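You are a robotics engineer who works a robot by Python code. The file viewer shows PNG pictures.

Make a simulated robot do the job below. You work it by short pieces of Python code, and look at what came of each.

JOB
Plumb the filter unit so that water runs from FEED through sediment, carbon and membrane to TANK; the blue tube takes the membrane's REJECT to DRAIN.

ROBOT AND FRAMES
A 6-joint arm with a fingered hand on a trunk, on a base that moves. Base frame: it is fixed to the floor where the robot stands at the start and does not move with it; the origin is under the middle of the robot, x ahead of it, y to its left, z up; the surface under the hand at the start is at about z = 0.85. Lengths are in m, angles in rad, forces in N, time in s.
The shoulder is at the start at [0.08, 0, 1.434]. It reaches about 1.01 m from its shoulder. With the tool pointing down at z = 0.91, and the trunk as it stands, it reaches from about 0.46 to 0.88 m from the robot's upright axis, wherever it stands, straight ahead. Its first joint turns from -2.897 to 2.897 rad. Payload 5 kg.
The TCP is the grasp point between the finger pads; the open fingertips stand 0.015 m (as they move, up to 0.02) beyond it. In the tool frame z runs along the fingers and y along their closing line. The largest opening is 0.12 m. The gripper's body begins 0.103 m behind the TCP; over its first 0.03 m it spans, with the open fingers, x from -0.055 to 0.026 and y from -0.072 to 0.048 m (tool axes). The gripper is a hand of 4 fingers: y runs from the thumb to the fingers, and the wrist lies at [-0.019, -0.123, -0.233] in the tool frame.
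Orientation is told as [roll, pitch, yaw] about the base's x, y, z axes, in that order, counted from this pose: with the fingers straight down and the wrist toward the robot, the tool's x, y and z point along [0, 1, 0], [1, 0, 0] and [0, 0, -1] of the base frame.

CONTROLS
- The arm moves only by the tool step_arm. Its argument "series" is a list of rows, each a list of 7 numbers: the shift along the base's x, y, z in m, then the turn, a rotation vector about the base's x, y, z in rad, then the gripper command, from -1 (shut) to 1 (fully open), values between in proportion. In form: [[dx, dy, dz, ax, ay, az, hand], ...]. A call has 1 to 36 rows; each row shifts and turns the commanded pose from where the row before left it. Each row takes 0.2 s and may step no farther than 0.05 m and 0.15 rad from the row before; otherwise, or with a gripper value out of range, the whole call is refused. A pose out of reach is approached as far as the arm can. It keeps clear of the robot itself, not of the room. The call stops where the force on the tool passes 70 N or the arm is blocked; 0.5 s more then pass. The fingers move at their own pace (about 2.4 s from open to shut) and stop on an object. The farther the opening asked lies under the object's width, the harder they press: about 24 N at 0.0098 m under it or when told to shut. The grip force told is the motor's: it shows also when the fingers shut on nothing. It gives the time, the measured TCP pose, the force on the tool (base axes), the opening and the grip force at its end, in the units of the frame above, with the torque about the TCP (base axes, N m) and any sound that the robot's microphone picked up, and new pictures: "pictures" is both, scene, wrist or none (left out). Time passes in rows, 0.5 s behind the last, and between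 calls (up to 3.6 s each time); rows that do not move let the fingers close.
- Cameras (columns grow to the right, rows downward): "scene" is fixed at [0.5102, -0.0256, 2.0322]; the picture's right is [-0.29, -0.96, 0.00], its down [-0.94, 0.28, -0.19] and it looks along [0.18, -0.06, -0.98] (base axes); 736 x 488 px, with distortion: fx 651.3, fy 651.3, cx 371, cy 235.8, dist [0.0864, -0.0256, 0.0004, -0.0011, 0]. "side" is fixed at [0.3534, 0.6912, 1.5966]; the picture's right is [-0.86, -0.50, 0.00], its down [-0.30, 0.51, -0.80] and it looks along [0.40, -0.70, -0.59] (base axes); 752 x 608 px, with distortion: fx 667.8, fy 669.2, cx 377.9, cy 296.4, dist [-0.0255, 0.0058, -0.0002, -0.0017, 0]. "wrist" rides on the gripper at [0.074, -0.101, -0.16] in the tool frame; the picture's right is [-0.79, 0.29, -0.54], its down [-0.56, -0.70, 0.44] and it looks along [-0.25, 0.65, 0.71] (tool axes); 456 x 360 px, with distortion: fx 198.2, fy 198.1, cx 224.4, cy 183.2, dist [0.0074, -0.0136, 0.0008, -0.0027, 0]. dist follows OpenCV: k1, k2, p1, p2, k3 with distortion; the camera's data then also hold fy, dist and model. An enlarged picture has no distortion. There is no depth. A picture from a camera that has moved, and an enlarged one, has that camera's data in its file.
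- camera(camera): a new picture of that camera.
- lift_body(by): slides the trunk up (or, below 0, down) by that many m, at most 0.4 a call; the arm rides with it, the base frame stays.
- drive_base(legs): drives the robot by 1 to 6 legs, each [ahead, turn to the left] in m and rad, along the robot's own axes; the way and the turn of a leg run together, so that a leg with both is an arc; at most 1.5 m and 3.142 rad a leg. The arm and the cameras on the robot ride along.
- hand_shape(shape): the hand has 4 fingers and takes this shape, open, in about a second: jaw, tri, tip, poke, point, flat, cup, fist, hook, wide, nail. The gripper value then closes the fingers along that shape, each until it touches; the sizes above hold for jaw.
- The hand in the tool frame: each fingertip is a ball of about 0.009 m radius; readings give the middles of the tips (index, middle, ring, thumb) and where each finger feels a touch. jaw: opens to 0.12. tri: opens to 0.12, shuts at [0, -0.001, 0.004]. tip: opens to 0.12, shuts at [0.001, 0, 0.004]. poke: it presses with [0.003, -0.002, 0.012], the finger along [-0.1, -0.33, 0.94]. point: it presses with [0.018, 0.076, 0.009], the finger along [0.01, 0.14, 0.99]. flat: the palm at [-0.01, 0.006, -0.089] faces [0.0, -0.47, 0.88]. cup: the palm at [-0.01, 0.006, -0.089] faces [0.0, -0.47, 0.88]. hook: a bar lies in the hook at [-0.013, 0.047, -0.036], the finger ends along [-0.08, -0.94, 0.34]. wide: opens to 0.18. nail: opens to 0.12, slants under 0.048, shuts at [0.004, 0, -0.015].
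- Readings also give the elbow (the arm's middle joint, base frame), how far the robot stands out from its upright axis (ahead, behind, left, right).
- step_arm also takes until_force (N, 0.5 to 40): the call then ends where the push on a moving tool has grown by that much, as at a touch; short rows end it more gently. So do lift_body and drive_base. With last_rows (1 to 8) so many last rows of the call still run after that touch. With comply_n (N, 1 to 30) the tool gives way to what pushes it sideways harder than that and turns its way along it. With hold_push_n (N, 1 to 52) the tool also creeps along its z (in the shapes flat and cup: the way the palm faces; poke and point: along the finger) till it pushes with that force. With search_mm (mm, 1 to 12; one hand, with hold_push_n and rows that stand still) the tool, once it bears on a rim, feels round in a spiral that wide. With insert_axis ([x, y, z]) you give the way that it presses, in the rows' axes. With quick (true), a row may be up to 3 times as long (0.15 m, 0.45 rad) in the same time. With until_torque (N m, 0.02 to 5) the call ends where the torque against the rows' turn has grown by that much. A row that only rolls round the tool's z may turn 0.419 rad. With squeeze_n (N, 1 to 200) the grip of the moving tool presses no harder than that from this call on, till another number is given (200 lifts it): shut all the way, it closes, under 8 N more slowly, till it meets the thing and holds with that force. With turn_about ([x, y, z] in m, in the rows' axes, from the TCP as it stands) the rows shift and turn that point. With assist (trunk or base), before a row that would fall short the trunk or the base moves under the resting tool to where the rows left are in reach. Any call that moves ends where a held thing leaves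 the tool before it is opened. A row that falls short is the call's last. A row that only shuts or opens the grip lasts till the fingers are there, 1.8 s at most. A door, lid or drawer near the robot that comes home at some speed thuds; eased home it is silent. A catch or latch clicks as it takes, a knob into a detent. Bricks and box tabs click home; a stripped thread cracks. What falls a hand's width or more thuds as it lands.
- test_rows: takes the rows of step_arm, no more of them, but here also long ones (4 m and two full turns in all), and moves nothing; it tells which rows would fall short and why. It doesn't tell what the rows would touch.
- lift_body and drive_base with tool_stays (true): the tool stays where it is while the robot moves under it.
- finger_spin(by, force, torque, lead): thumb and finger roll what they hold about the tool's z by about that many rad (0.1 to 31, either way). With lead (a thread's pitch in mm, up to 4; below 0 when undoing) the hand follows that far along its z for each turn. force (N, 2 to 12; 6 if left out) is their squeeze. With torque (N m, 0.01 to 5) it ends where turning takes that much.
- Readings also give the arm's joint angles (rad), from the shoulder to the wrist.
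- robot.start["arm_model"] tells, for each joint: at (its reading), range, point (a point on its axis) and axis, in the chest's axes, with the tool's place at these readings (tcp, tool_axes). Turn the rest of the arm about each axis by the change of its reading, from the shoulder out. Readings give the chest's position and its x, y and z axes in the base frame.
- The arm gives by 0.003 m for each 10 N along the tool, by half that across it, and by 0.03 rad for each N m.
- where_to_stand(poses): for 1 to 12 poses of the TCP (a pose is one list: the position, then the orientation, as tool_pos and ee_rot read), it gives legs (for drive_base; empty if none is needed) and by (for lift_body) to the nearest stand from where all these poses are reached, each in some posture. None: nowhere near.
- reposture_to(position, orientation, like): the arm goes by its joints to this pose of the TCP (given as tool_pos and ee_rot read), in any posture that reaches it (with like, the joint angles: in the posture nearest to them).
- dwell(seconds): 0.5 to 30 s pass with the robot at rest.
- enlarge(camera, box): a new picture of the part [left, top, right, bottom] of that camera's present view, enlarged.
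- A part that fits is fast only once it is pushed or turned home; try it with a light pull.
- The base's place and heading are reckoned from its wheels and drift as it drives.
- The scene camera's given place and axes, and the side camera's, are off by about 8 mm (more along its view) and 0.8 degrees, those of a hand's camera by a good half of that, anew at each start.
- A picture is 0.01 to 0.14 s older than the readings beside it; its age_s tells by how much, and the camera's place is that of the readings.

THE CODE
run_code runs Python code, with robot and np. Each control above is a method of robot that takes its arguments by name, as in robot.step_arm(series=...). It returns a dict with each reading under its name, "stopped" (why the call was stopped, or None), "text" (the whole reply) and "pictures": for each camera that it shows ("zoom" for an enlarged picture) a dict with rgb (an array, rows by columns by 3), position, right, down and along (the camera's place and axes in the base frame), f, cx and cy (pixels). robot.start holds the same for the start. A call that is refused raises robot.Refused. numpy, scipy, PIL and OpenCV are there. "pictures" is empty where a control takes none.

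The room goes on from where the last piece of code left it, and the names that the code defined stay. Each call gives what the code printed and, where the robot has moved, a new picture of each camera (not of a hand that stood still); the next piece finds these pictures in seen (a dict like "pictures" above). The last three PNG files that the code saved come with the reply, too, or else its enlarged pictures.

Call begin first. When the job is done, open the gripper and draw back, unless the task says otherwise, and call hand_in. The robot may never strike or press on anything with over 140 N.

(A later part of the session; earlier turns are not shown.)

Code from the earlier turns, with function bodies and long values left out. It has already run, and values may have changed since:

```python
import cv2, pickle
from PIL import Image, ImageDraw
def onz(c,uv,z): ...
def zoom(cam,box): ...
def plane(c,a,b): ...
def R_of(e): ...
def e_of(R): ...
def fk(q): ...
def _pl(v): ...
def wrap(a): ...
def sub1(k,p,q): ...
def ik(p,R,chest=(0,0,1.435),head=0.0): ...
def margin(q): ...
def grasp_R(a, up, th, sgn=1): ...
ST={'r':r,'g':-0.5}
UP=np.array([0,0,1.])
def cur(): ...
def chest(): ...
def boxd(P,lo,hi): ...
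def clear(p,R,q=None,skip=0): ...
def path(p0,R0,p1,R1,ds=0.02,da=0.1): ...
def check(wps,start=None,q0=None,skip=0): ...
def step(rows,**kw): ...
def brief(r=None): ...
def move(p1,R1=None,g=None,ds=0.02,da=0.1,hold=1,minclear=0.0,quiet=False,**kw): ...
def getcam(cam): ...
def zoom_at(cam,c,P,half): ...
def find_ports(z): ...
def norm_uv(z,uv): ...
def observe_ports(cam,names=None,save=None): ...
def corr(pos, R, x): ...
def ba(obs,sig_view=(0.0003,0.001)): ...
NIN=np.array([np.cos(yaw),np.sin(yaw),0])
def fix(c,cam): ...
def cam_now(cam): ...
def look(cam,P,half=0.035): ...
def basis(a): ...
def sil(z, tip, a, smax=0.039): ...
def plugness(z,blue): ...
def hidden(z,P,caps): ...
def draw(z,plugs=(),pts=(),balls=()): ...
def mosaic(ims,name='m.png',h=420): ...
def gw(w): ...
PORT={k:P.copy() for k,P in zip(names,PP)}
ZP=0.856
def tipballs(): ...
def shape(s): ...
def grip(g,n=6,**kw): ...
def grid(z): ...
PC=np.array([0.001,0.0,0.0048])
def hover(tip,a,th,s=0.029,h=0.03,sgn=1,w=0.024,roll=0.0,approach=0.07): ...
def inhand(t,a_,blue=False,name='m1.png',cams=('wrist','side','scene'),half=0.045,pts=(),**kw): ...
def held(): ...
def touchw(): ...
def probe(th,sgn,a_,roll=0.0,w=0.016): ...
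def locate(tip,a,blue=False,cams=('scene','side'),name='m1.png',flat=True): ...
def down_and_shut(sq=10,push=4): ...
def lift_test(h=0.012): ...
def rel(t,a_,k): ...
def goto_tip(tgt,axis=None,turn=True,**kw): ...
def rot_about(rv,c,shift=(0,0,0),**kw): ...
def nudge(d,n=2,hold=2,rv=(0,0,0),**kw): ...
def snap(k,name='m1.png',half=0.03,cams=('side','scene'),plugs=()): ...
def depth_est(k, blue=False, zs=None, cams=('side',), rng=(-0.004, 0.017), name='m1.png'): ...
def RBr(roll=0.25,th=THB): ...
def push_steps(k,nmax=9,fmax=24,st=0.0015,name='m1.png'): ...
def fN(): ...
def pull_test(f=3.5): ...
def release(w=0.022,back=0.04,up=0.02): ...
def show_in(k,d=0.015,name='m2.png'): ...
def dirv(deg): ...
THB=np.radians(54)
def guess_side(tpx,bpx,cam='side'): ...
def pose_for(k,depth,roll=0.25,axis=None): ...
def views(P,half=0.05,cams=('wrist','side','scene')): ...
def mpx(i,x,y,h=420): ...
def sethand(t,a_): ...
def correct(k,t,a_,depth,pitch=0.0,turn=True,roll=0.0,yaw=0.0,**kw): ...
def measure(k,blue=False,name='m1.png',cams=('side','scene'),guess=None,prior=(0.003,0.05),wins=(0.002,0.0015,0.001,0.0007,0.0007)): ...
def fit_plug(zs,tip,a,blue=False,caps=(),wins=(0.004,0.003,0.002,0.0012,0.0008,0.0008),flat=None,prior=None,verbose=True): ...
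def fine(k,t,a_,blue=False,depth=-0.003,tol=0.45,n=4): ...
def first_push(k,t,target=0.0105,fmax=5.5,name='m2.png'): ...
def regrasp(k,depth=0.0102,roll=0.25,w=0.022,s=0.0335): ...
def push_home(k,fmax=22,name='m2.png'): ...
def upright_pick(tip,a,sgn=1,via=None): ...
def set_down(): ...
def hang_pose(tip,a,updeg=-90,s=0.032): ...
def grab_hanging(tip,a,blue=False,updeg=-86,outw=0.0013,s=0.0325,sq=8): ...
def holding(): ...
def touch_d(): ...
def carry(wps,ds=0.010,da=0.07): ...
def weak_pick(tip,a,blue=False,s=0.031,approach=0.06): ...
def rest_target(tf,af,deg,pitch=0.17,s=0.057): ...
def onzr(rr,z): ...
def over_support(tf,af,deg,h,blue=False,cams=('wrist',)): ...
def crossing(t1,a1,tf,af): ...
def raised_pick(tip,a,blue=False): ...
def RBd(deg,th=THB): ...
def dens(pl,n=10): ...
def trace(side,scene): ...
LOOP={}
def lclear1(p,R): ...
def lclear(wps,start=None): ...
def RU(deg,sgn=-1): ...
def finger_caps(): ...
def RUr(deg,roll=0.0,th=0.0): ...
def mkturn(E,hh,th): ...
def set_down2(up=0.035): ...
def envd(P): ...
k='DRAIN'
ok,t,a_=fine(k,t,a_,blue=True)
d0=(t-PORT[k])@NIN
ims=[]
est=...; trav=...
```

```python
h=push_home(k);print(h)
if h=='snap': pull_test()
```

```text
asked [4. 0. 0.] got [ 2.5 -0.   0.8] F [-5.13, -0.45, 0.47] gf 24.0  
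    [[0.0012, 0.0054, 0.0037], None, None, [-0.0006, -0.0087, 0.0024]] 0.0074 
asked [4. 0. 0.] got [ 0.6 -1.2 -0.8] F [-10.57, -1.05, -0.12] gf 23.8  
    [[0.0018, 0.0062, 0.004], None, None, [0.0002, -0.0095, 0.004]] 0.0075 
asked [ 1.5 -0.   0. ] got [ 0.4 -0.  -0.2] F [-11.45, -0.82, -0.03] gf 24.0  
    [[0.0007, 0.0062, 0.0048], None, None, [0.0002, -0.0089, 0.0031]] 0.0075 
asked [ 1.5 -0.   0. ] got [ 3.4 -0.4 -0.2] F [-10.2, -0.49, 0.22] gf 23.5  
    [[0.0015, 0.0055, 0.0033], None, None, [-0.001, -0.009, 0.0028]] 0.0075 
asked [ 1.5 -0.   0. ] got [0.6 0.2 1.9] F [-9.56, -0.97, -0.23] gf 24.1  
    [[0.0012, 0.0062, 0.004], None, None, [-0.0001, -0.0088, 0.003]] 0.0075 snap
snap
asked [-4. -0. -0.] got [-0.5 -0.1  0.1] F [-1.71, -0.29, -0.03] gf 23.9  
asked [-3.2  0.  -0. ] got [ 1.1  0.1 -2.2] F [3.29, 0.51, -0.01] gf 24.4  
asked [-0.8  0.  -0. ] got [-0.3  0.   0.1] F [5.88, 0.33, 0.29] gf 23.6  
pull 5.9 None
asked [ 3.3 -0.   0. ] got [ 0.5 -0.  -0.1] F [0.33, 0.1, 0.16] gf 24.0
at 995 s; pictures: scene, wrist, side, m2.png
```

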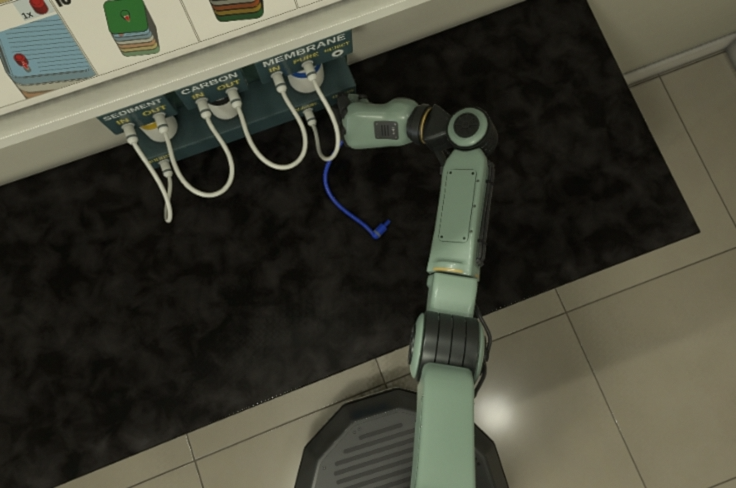

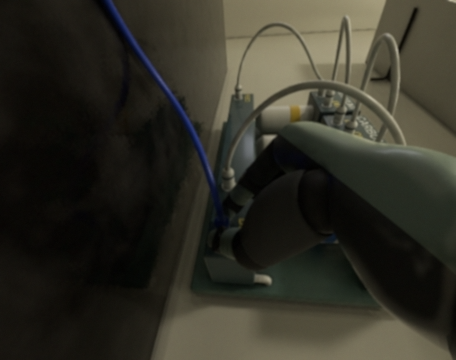

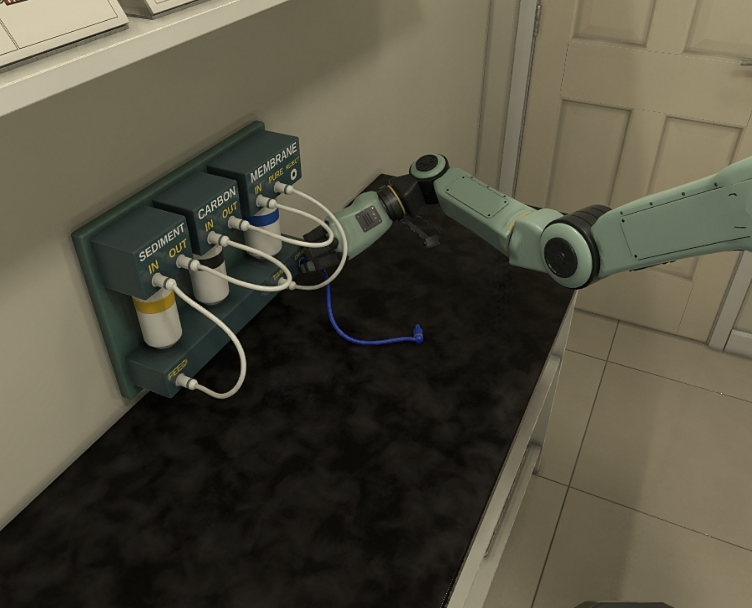

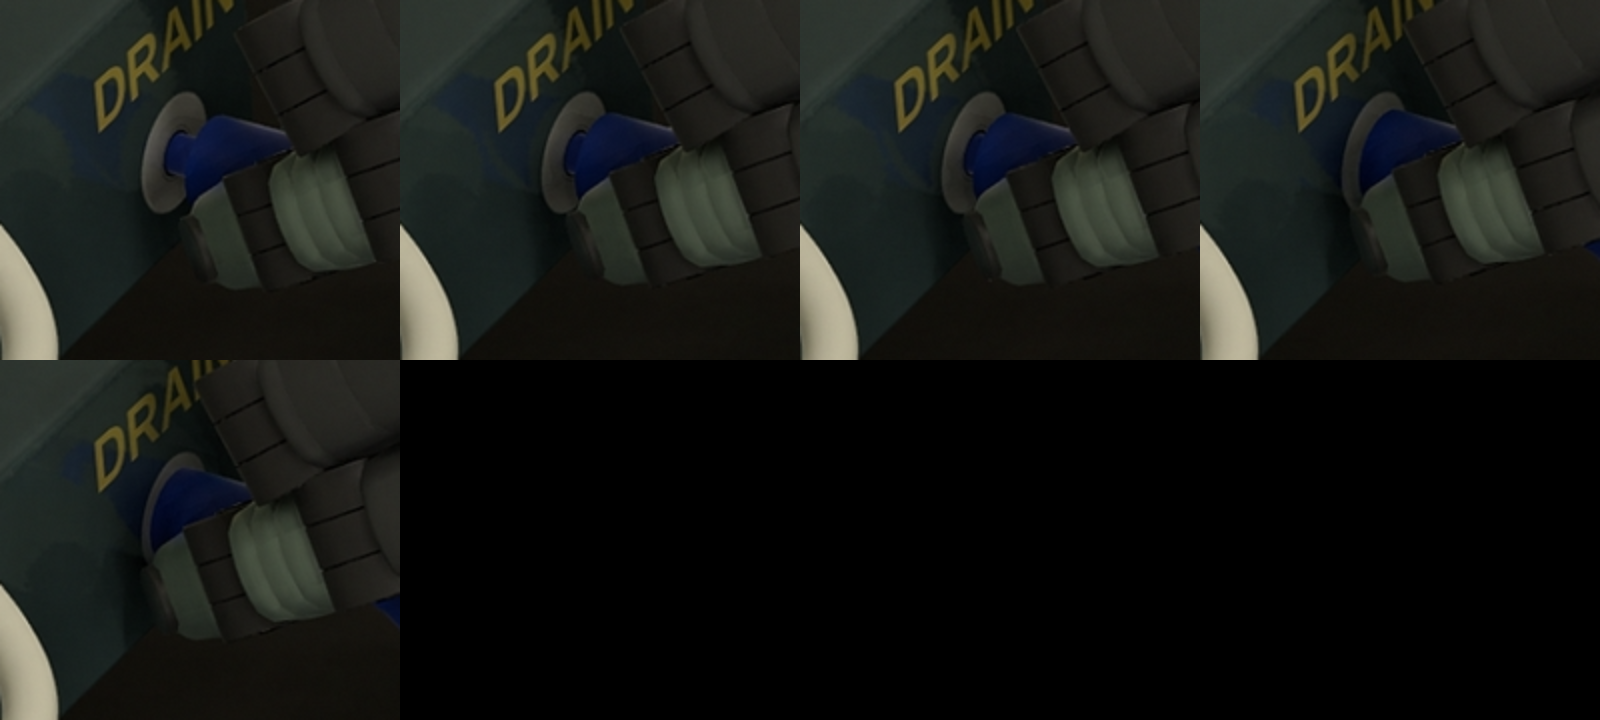

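```python
release(w=0.021,back=0.025,up=0.02)
p,R=cur();wps=[(p+np.array([-0.03,-0.06,0.01]),R),(np.array([0.84,-0.29,1.0]),R)];print(check(wps),lclear(wps))
for w in wps: move(*w,quiet=True)
show_in(k)
G=onz(cam_now('side'),(418,334),ZP);zs=views(G,0.05,('scene','side'));mosaic([draw(z) for z in zs],'m1.png')
```

```text
t 998.1 pos [0.942, -0.1123, 0.9621] rot [-0.887, -0.197, 1.655] F [-0.46, -0.27, 0.21] T [0.02, 0.03, 0.05] w 0.0209 gf 0.0 stop None {}
{'ok': True, 'margin': 0.24, 'clear': (0.0342, 'h0/unit'), 'q': array([ 0.78,  0.78,  0.  ,  1.  ,  1.21, -1.76, -2.39])} (0.0258, 'h11/D')
at 1002 s; pictures: scene, wrist, side, m2.png, m1.png
```

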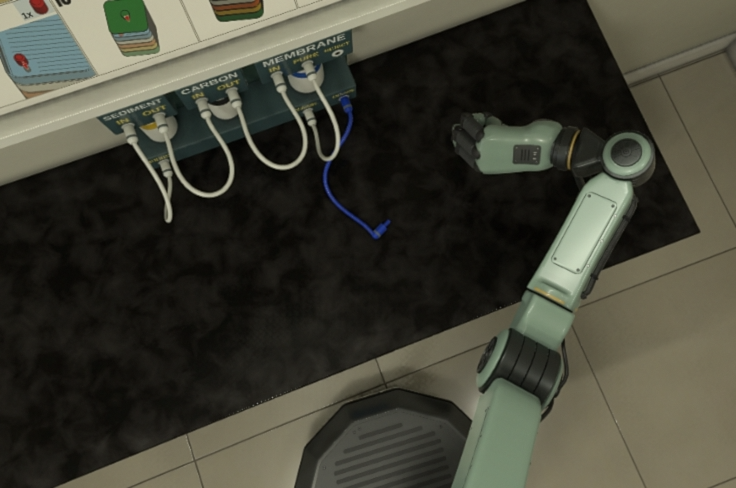

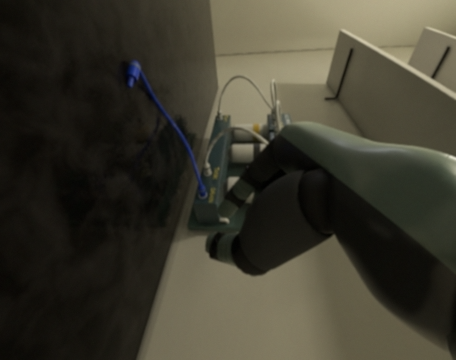

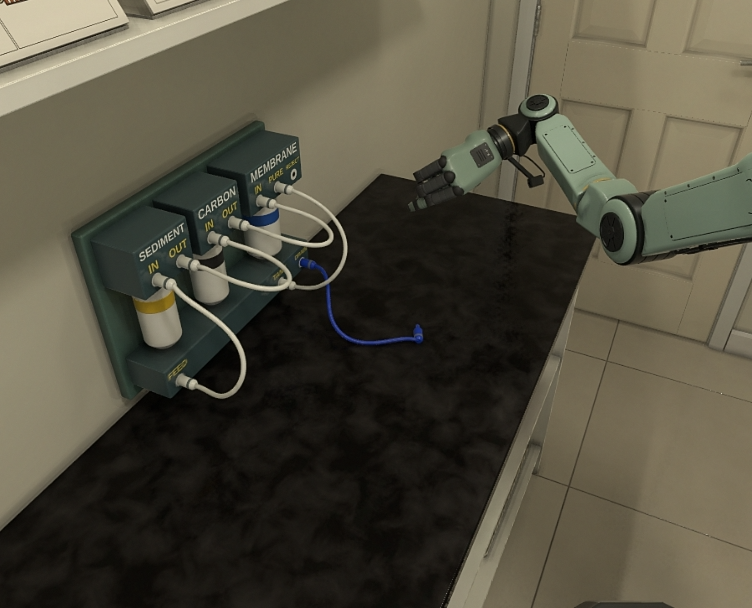

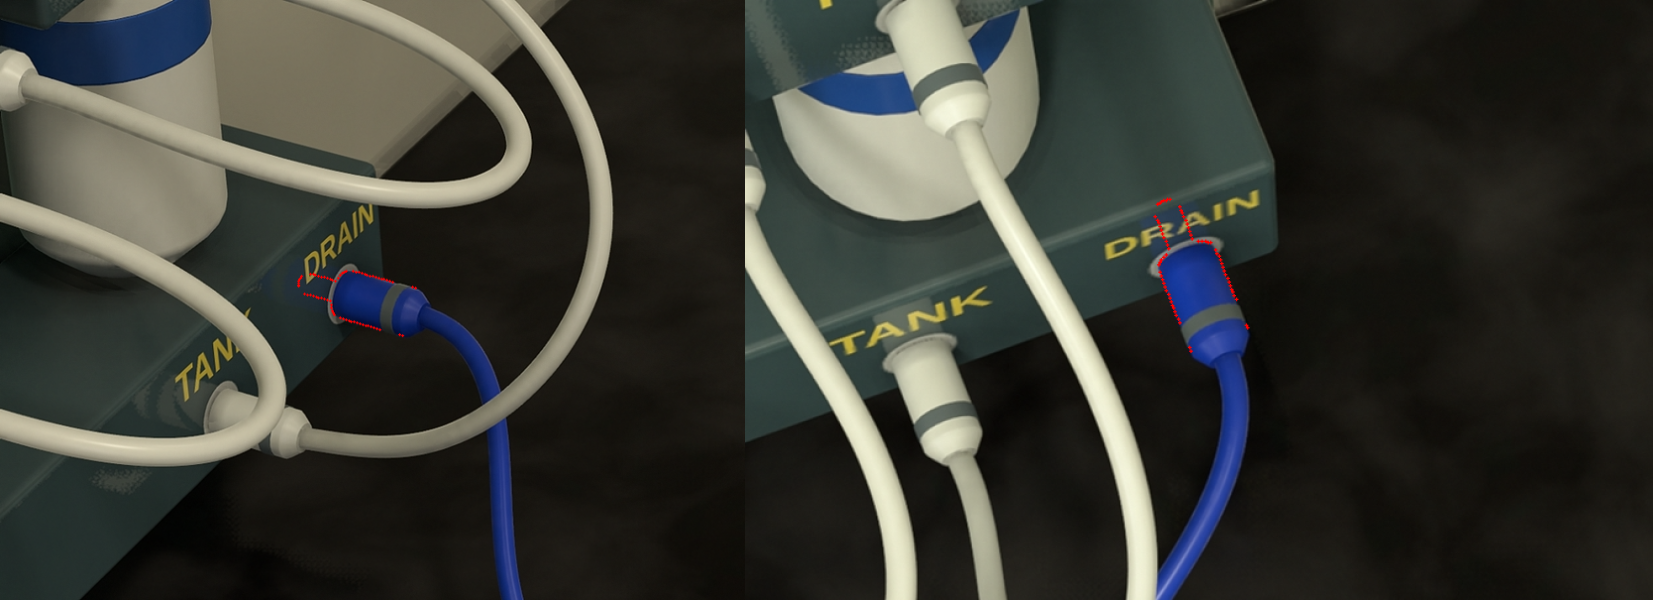

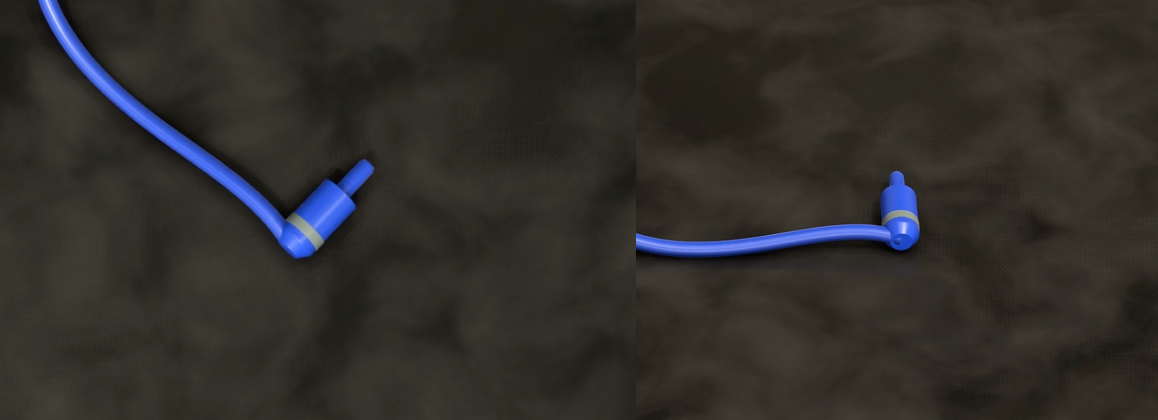

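```python
t0=onzr(mpx(0,370,163),ZP);b0=onzr(mpx(0,288,252),ZP);a0=(t0-b0)/np.linalg.norm(t0-b0)
tb=[onzr(mpx(0,x,y),0.8545) for x,y in ((283,235),(265,212),(240,188),(200,158),(150,125))]
tU2,aU2=locate(t0,a0,blue=True);hd=np.degrees(np.arctan2(aU2[1],aU2[0]));lf=np.cross(UP,aU2)
print([(round((tU2-x)@aU2*1e3,1),round((x-tU2)@lf*1e3,1)) for x in tb])
R1=RU(hd);p1=tU2-aU2*0.022-R1@PC;S=p1+UP*0.02
wps=[((0.78,-0.22,0.94),RUr(-30,0,0.4)),(p1+UP*0.04,R1),(p1+UP*0.011,R1)]
E=np.array([0.845,-0.20,0.88]);hh=-45
turn=[(S+(E-S)*f+np.array([0,-0.02,0])*np.sin(np.pi*f),RUr(hd+(hh-hd)*f,0,0)) for f in np.linspace(0,1,4)[1:]]
w=wps+turn+[(E-UP*0.015,turn[-1][1]),(E+UP*0.035,turn[-1][1])];print(check(w),lclear(w))
```

```text
fit n [73, 56] med mm 0.13 inl 0.97
plug [ 0.7521 -0.1275  0.856 ] [ 0.5091 -0.8607  0.    ] dir -59.4
[(np.float64(40.3), np.float64(4.8)), (np.float64(38.5), np.float64(15.3)), (np.float64(38.2), np.float64(27.9)), (np.float64(39.9), np.float64(46.0)), (np.float64(43.3), np.float64(67.5))]
{'ok': True, 'margin': 0.26, 'clear': (0.0015, 'h0/counter'), 'q': array([ 0.5 ,  0.71,  0.  ,  1.16,  0.62, -1.64, -1.17])} (0.071, 'h11/D')
at 1002 s; pictures: m1.png
```

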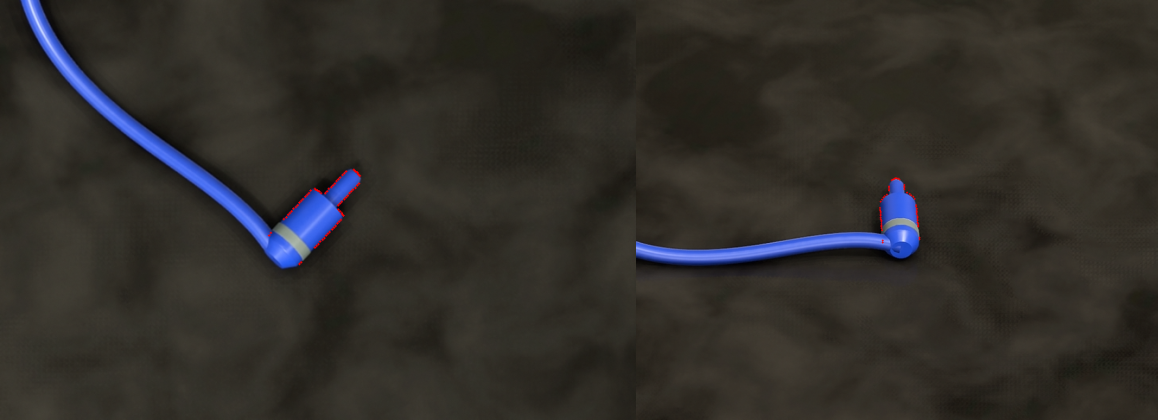

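```python
for P_,R_ in wps[:-1]: move(P_,R_,g=gw(0.023),quiet=True,da=0.12)
move(p1+UP*0.011,R1,hold=2);print(ST['r']['fingertips'])
zs=views(tU2-aU2*0.02,0.04,('wrist','side','scene'));mosaic([draw(z,[(tU2,aU2)],balls=tipballs()) for z in zs],'m1.png')
```

```text
err mm [ 0.6 -0.4  0.1] deg [-0.24  0.52  0.16] | t 1006.1 pos [0.742, -0.1099, 0.8719] rot [0.001, 0.01, 0.537] F [0.38, -0.28, -0.77] T [-0.04, 0.0, 0.02] w 0.0222 gf 0.0 stop None {}
[[0.0022, 0.0206, 0.0053], [-0.0109, -0.0039, -0.0549], [-0.0331, -0.0081, -0.065], [0.0001, -0.0208, 0.003]]
at 1006 s; pictures: scene, wrist, side, m1.png
```

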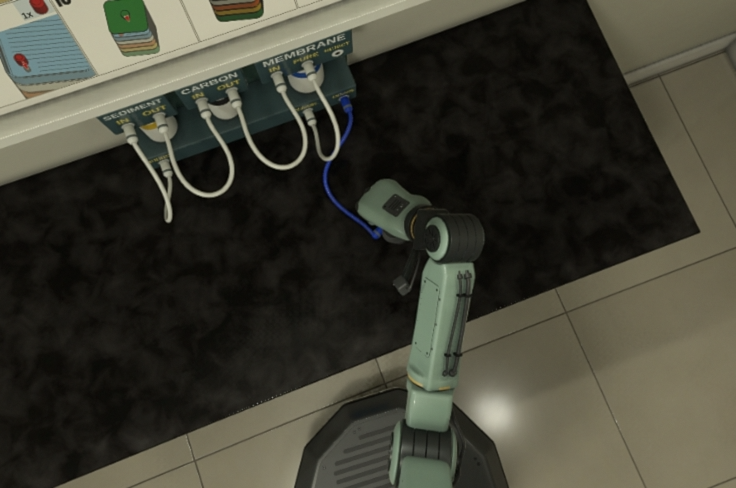

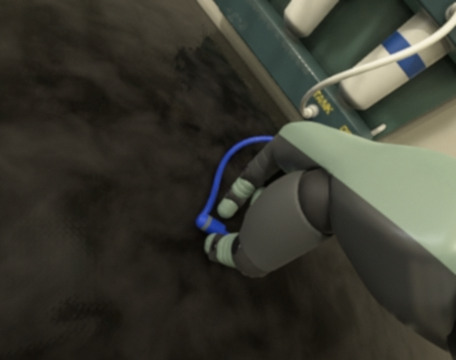

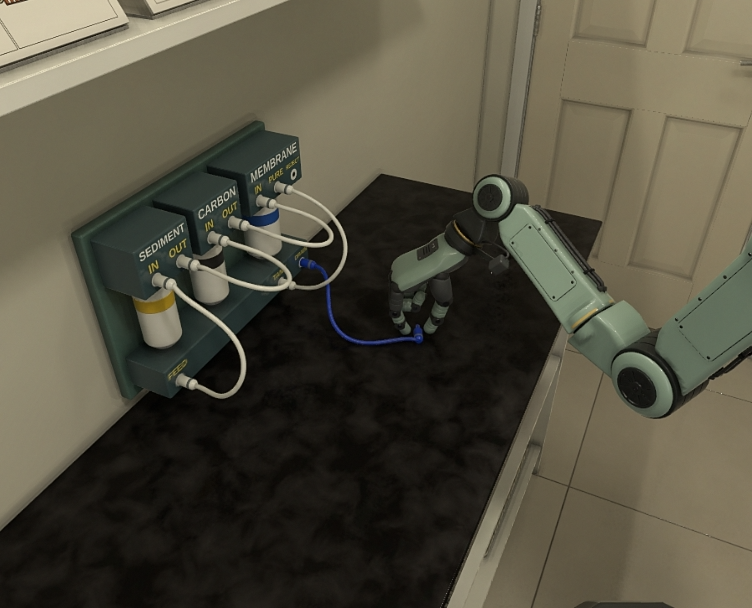

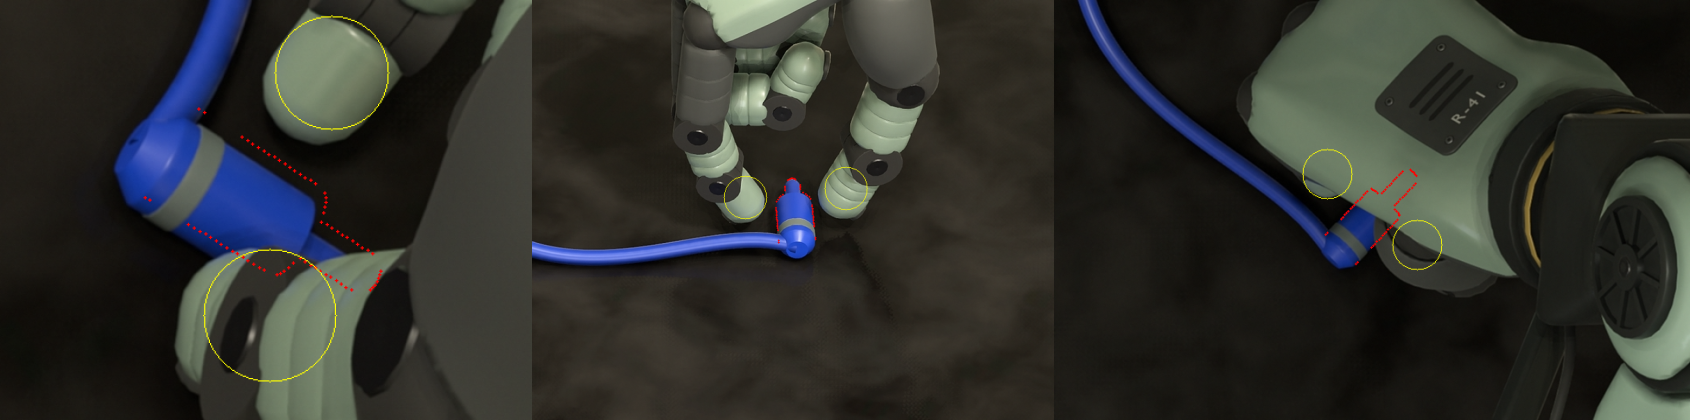

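```python
p,R=cur();nudge(-R[:,1]*0.001)
down_and_shut(sq=10,push=4);lift_test(0.016);print(holding())
if holding(): print(carry(turn,ds=0.008,da=0.08))
```

```text
asked [-0.9 -0.4  0. ] got [-1.9 -1.4 -0.2] F [-0.17, -0.14, 0.3] gf 0.0  
down: pinch [ 0.7409 -0.1093  0.86  ] [[0.758, -0.0945, 0.849], None, None, None] True
t 1012.1 pos [0.742, -0.1091, 0.866] rot [0.001, 0.002, 0.538] F [1.44, 0.61, 4.11] T [0.07, -0.06, -0.02] w 0.008 gf 10.2 stop None {'touch': [[0.003, 0.0074, 0.0086], None, None, [-0.0001, -0.0076, 0.0058]]}
pinch [ 0.7415 -0.1082  0.8612] [[0.7468, -0.1027, 0.8574], None, None, [0.7355, -0.1131, 0.8602]]
t 1014.6 pos [0.7415, -0.1094, 0.8801] rot [0.002, 0.005, 0.538] F [-0.04, 0.04, -0.2] T [0.02, 0.02, 0.01] w 0.008 gf 10.5 stop None {'touch': [[0.0037, 0.0067, 0.0065], None, None, [0.0008, -0.0084, 0.0061]]}
pinch [ 0.741  -0.1085  0.8753] [[0.7453, -0.1028, 0.8736], None, None, [0.7338, -0.113, 0.874]]
True
{'ok': True, 'margin': 0.36, 'clear': (0.0165, 'h0/counter'), 'q': array([ 0.5 ,  0.69,  0.  ,  1.09,  0.62, -1.57, -1.22])}
t 1019.7 pos [0.8454, -0.1998, 0.879] rot [-0.005, 0.0, 0.787] F [0.33, -0.21, -0.32] T [0.0, 0.02, 0.0] w 0.0085 gf 10.0 stop None {'touch': [[0.0023, 0.0058, 0.007], None, None, [0.0012, -0.0084, 0.0059]]}
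True
at 1020 s; pictures: scene, wrist, side
```

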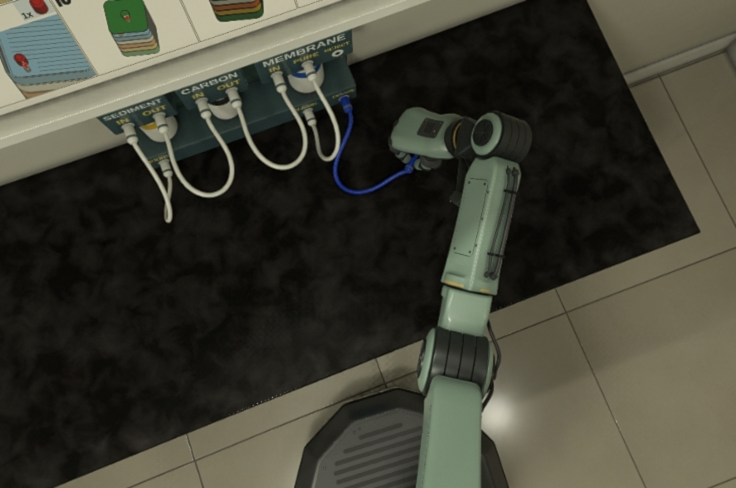

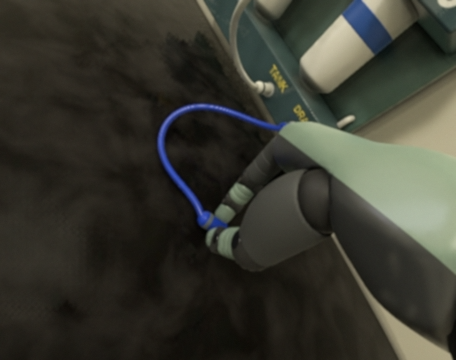

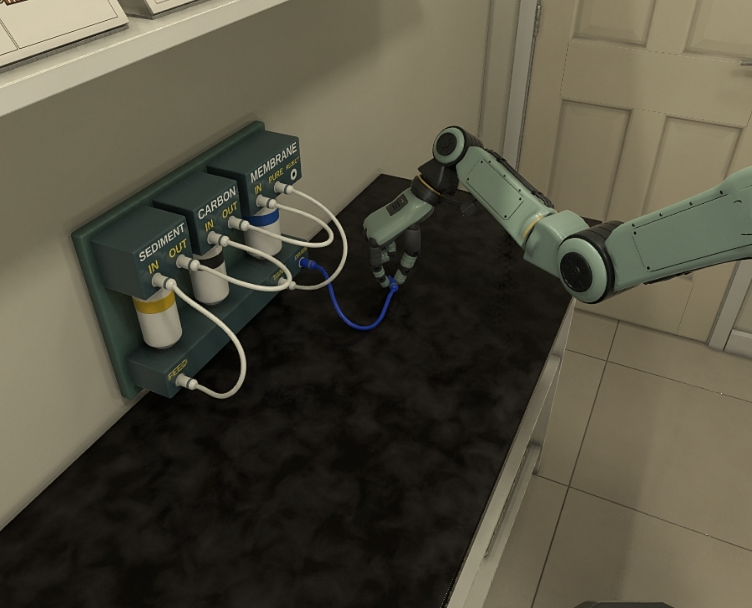

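```python
p,R=set_down2();G=p+R@PC
wps=[((0.81,-0.30,0.95),RBd(-15))];print(check(wps),lclear(wps));move(*wps[0],quiet=True)
zs=views(G,0.06,('scene','side'));mosaic([draw(z) for z in zs],'m1.png')
```

```text
t 1022.4 pos [0.8457, -0.2008, 0.8666] rot [-0.005, 0.0, 0.787] F [0.4, 0.7, 0.1] T [0.01, 0.01, -0.04] w 0.0085 gf 10.1 stop stopped in row 8: the force on the tool changed by as much as was asked; the commanded pose now lies on the row's line, as far along as the tool got {'touch': [[0.0025, 0.0063, 0.0068], None, None, [0.001, -0.0081, 0.0059]], 'stopped in row 8': "the force on the tool changed by as much as was asked; the commanded pose now lies on the row's line, as far along as the tool got"}
{'ok': True, 'margin': 0.4, 'clear': (0.0409, 'h0/counter'), 'q': array([ 0.77,  0.44,  0.  ,  1.5 ,  1.  , -1.48, -2.26])} (0.0927, 'h11/D')
at 1028 s; pictures: scene, wrist, side, m1.png
```

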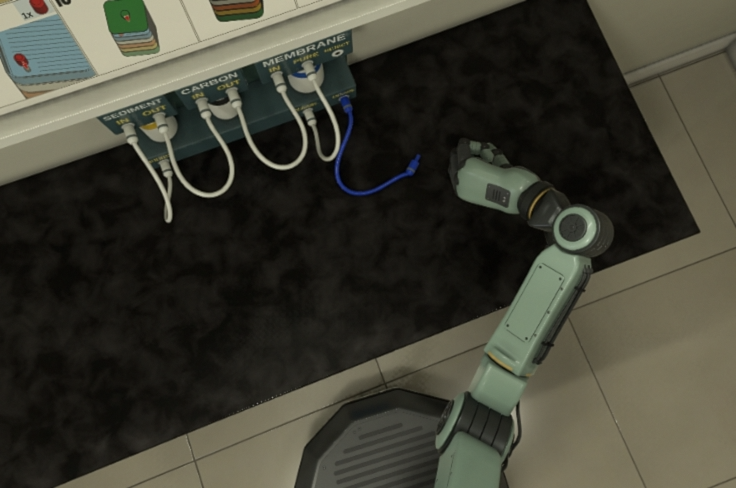

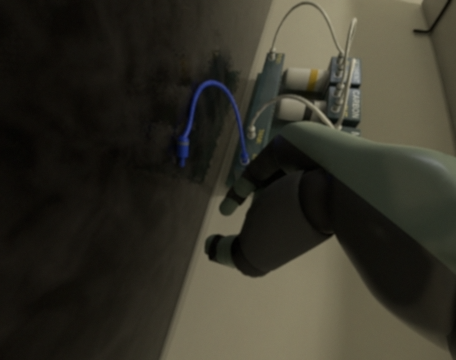

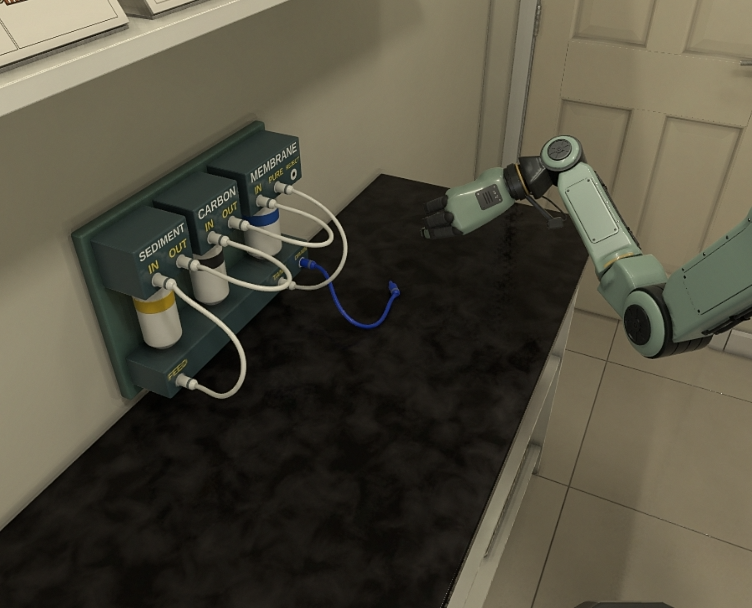

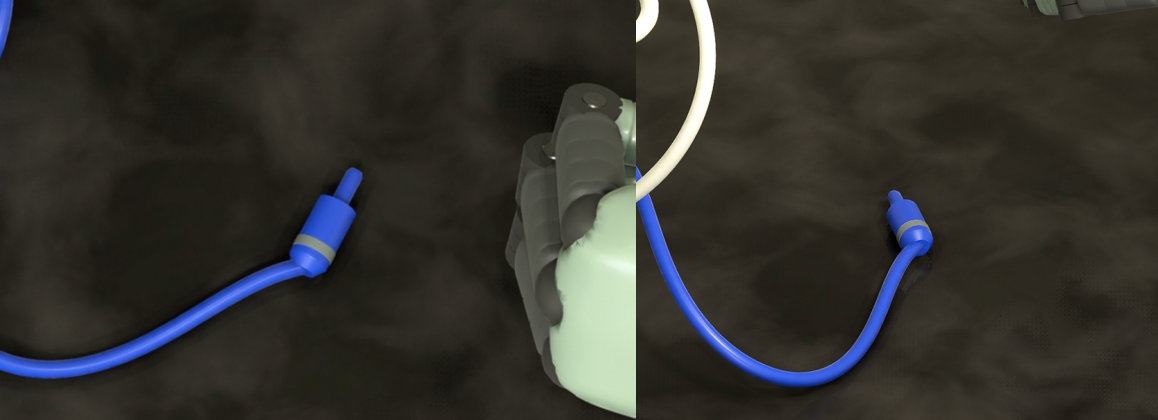

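```python
t0=onzr(mpx(0,356,170),ZP);b0=onzr(mpx(0,305,272),ZP);a0=(t0-b0)/np.linalg.norm(t0-b0)
tU2,aU2=locate(t0,a0,blue=True);hd=np.degrees(np.arctan2(aU2[1],aU2[0]))
LOOP['U']=trace([(313,265),(324,274),(331,291),(340,311),(353,324),(367,328),(379,320),(388,305)],[(348,110),(349,128),(341,150),(337,172),(344,188),(361,193),(378,188),(395,178)])
print(LOOP['U'][::3].round(3))
Rg=RUr(hd,0.03,THB);pg=tU2-aU2*0.032-Rg@PC
w=[(pg+UP*0.05,Rg),(pg+UP*0.004,Rg)];ck=check(w,skip=2);lc=lclear(w);print(ck,lc)
if ck['ok'] and ck['margin']>0 and lc[0]>0.004:
    t,a_=weak_pick(tU2,aU2,blue=True,s=0.032,approach=0.05);print(holding() and touch_d())
```

```text
fit n [73, 59] med mm 0.16 inl 0.95
plug [ 0.858  -0.2179  0.856 ] [ 0.7115 -0.7027  0.0001] dir -44.6
[[ 0.955 -0.108  0.924]
 [ 0.935 -0.104  0.919]
 [ 0.915 -0.093  0.909]
 [ 0.891 -0.075  0.9  ]
 [ 0.871 -0.064  0.883]
 [ 0.849 -0.061  0.872]
 [ 0.832 -0.066  0.864]
 [ 0.823 -0.085  0.854]
 [ 0.818 -0.109  0.853]
 [ 0.819 -0.133  0.861]]
{'ok': True, 'margin': 0.62, 'clear': (0.0123, 'h3/counter'), 'q': array([ 0.39,  0.13,  0.  ,  1.68,  0.47, -0.79, -1.64])} (0.0133, 'h4/U')
down: pinch [ 0.8362 -0.1956  0.8595] [None, None, None, [0.8242, -0.2175, 0.8499]] True
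t 1036.1 pos [0.8337, -0.1918, 0.8634] rot [-0.944, -0.034, 0.795] F [0.44, 1.11, 4.24] T [0.05, -0.08, 0.06] w 0.0125 gf 9.8 stop None {'touch': [[0.004, 0.0094, 0.0085], None, None, [0.0004, -0.0068, 0.0032]]}
pinch [ 0.8361 -0.194   0.8598] [[0.8437, -0.1881, 0.8555], None, None, [0.8307, -0.1982, 0.861]]
t 1038.2 pos [0.834, -0.1934, 0.8734] rot [-0.944, -0.034, 0.795] F [0.16, -0.12, -0.09] T [0.03, 0.02, 0.02] w 0.0121 gf 3.9 stop None {'touch': [[0.0033, 0.0058, 0.0047], None, None, [0.002, -0.0079, 0.0057]]}
pinch [ 0.8364 -0.1956  0.8698] [[0.8395, -0.1904, 0.8682], None, None, [0.831, -0.2013, 0.8682]]
holding True
fit n [0, 54] med mm 0.04 inl 1.0
tip [ 0.8577 -0.219   0.8662] axis [ 0.6885 -0.7252 -0.0065] | tool: s mm 31.6 off mm [ 2.7 -0.8  1.9] tilt 125.6 side -2.1
5.2
at 1038 s; pictures: scene, wrist, side, m1.png, m3.png
```

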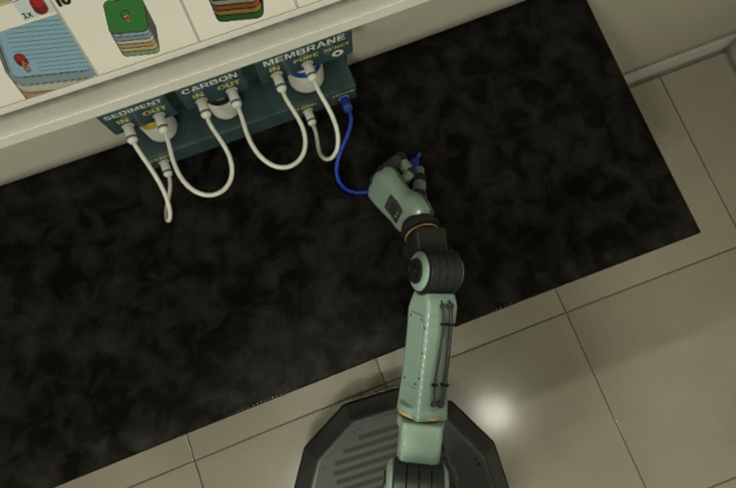

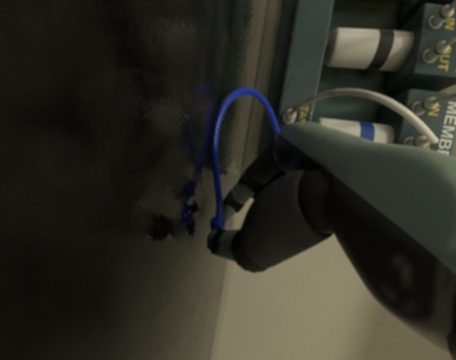

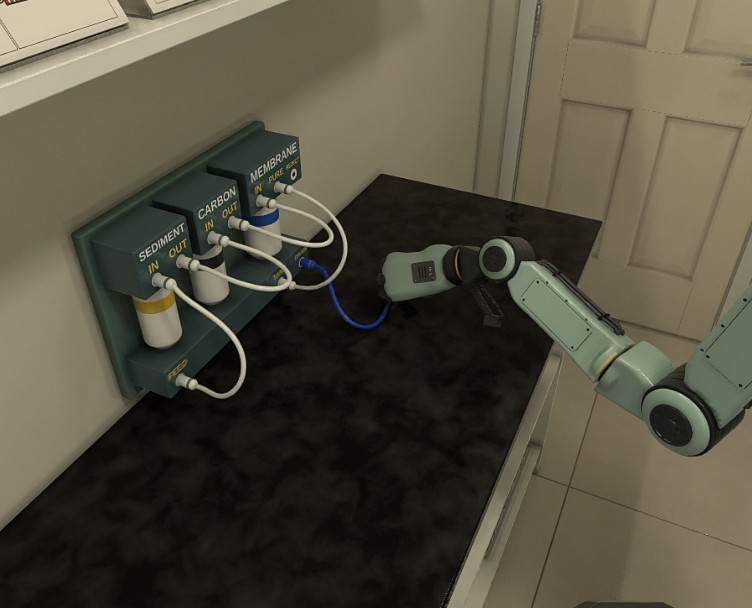

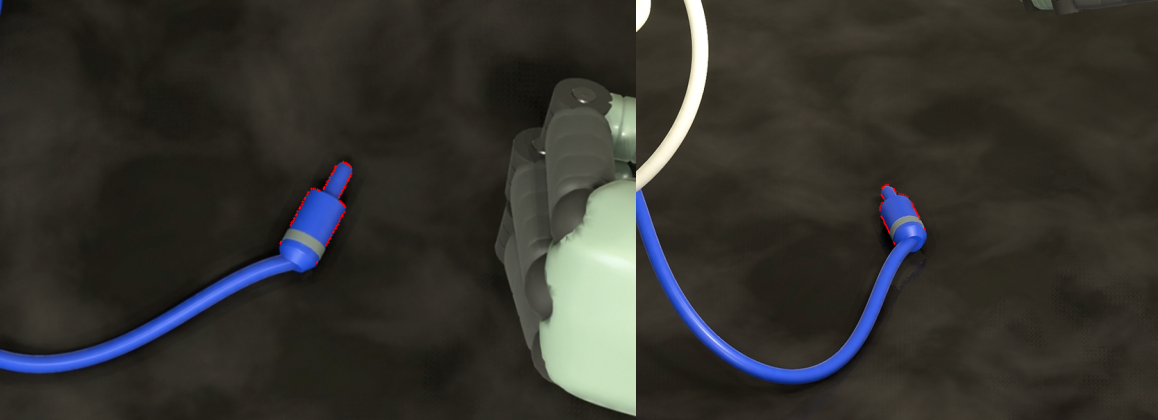

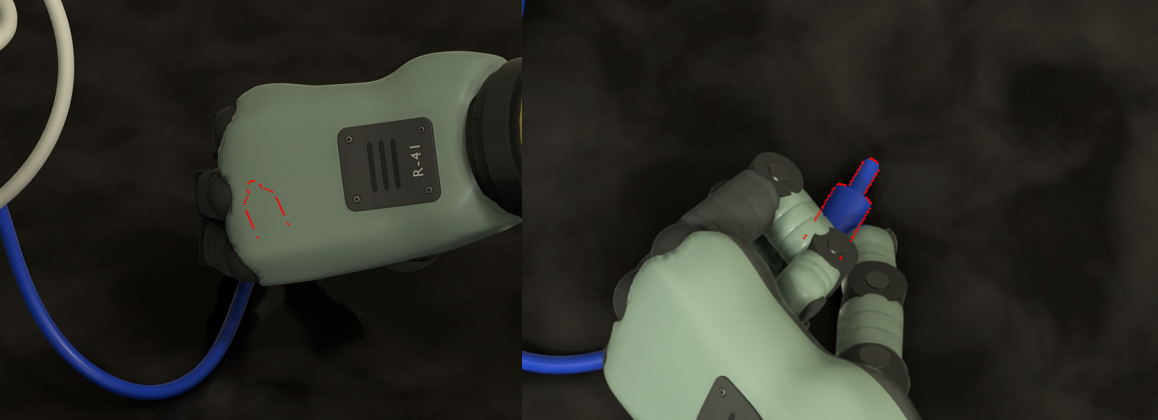

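```python
k='MR';p,R=cur();Pl,Rl=pose_for(k,-0.06,roll=0.05);Rl=RBr(0.05);Pl=np.array([0.895,-0.19,p[2]+0.008])
print(lclear([(Pl,Rl)]))
ok=carry([(Pl,Rl)],ds=0.006,da=0.06);print(ok,holding() and touch_d())
if ok: t,a_=inhand(*held(),blue=True,cams=('side','scene'),prior=(0.003,0.15))
```

```text
(0.0239, 'h4/U')
{'ok': True, 'margin': 0.45, 'clear': (0.0122, 'h1/counter'), 'q': array([ 0.58,  0.65,  0.  ,  0.95,  1.06, -1.48, -2.55])}
t 1041.8 pos [0.8939, -0.1903, 0.88] rot [-0.874, -0.05, 1.643] F [-0.05, -0.54, -0.19] T [0.01, -0.01, -0.02] w 0.0129 gf 4.4 stop None {'touch': [[0.0027, 0.0054, 0.0053], None, None, [0.003, -0.0089, 0.0032]]}
True 4.8
fit n [49, 30] med mm 0.15 inl 0.97
tip [ 0.9303 -0.1881  0.8687] axis [ 0.9912  0.1145 -0.0666] | tool: s mm 33.8 off mm [ 4.  -2.4  3. ] tilt 126.0 side 2.3
at 1042 s; pictures: scene, wrist, side, m1.png
```

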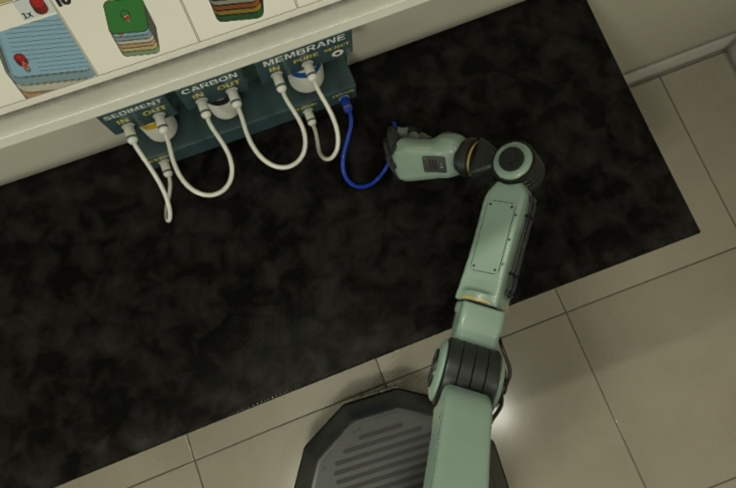

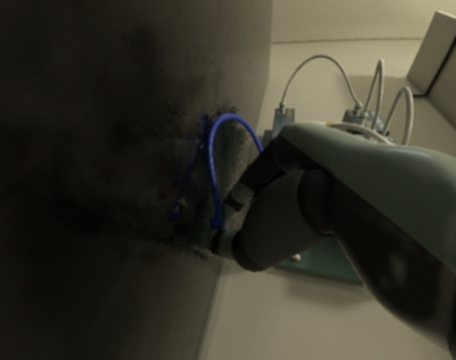

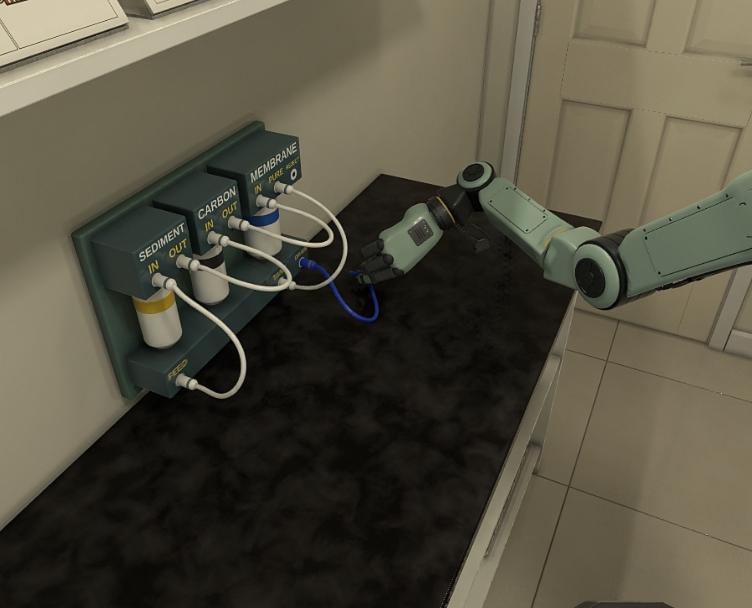

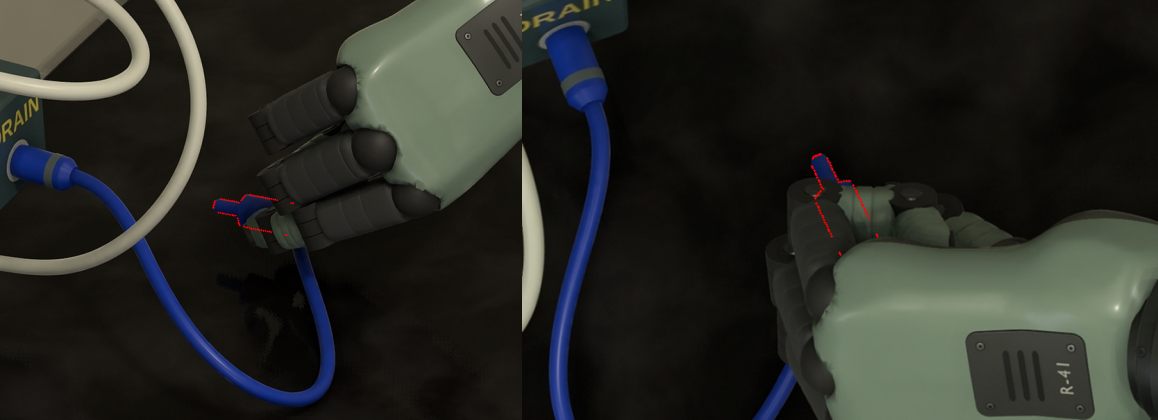

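```python
P2,R2=pose_for(k,-0.02,roll=0.25);p,R=cur()
Rm=pose_for(k,-0.02,roll=0.15)[1]
wps=[(np.array([0.90,-0.19,0.94]),Rm),(np.array([0.905,-0.178,1.0]),R2),(np.array([0.910,-0.16,1.06]),R2),(np.array([0.916,-0.135,1.107]),R2),(P2,R2)]
U_=LOOP.pop('U');print(check(wps),lclear(wps),P2)
for w in wps:
    r=move(*w,ds=0.008,da=0.05,hold=1,quiet=True);print(r['tool_pos'],r['gripper_force'],r['width'],holding() and touch_d(),r['stopped'])
    if r['stopped'] or not holding() or r['gripper_force']<2.5: break
else: t,a_=measure(k,blue=True,prior=(0.004,0.1),wins=(0.003,0.002,0.0015,0.001,0.0007))
```

```text
{'ok': True, 'margin': 0.43, 'clear': (0.0317, 'h1/counter'), 'q': array([ 0.48,  0.7 ,  0.  ,  1.42,  1.18, -1.55, -1.94])} (0.0142, 'h0/D') [ 0.9229 -0.1092  1.1068]
[0.9001, -0.1914, 0.9405] 4.7 0.0129 4.6 None
[0.9058, -0.1764, 1.0001] 5.1 0.0126 5.1 None
[0.9103, -0.1618, 1.0596] 4.7 0.0138 4.6 None
[0.9153, -0.135, 1.1074] 4.4 0.0138 5.0 None
[0.9243, -0.1092, 1.1063] 4.5 0.0127 4.4 None
fit n [38, 7] med mm 0.14 inl 0.78
{'depth': -19.7, 'left': -1.0, 'up': -1.9, 'yaw': -0.5, 'pitch': -1.3} gf 4.5 w 0.0127
at 1051 s; pictures: scene, wrist, side, m1.png
```

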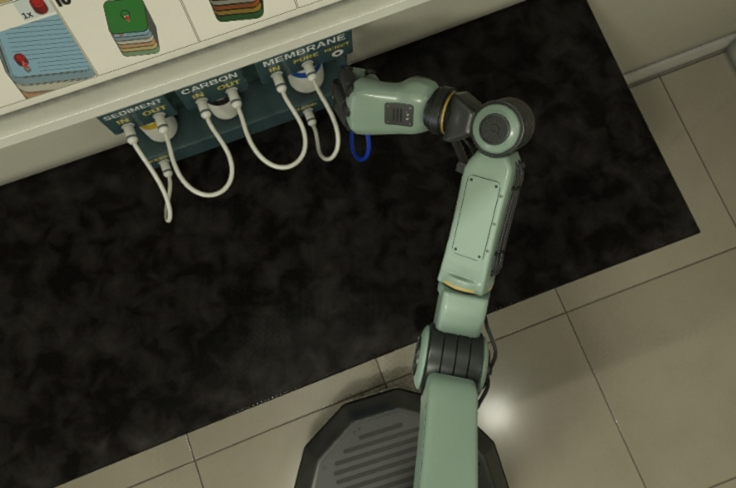

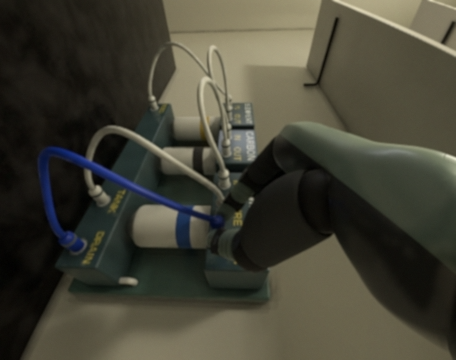

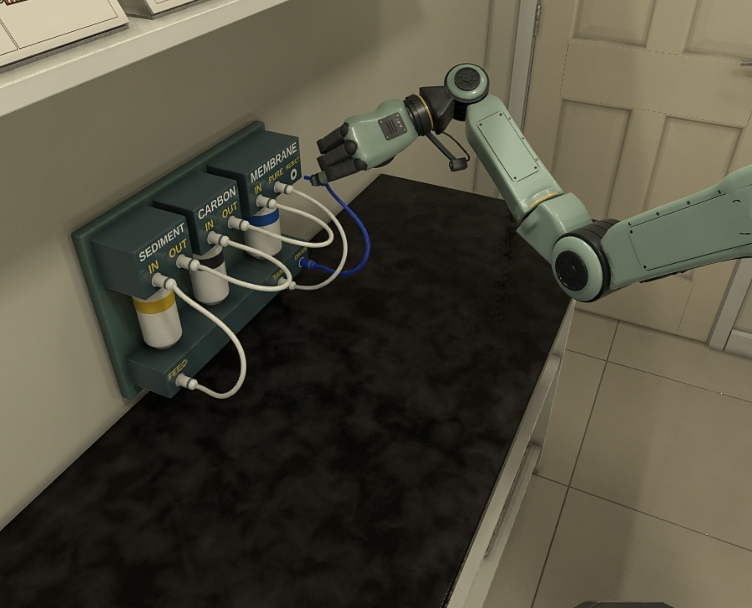

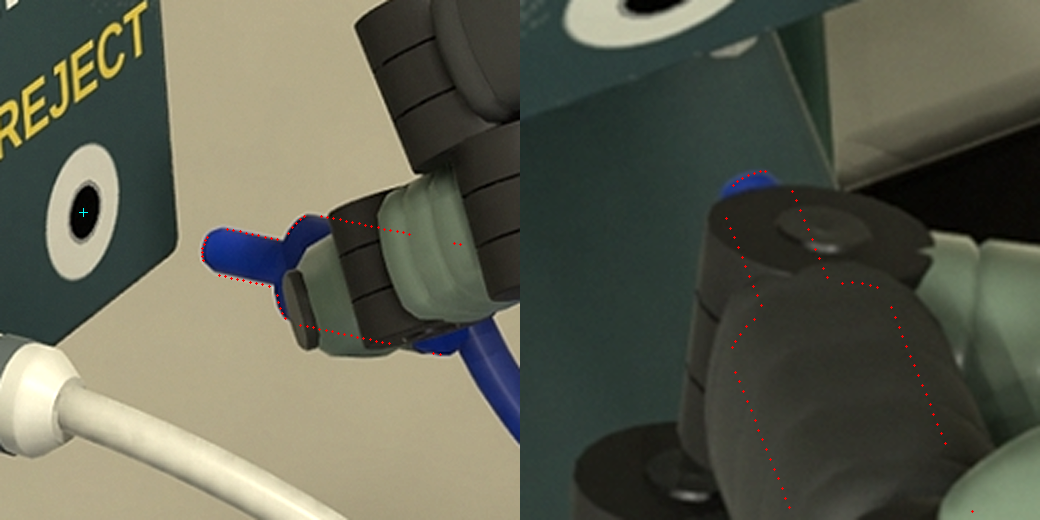

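```python
g_=correct(k,t,a_,-0.005,pitch=0.045)
t,a_=measure(k,blue=True,guess=g_,prior=(0.002,0.05))
```

```text
asked [14.1  0.7 -0.6] got [13.5  1.3 -0.9] F [0.17, 0.06, -0.55] gf 4.3  
fit n [42, 17] med mm 0.06 inl 0.95
{'depth': -5.4, 'left': 2.6, 'up': 0.3, 'yaw': 1.7, 'pitch': 3.3} gf 4.3 w 0.0126
at 1052 s; pictures: scene, wrist, side, m1.png
```

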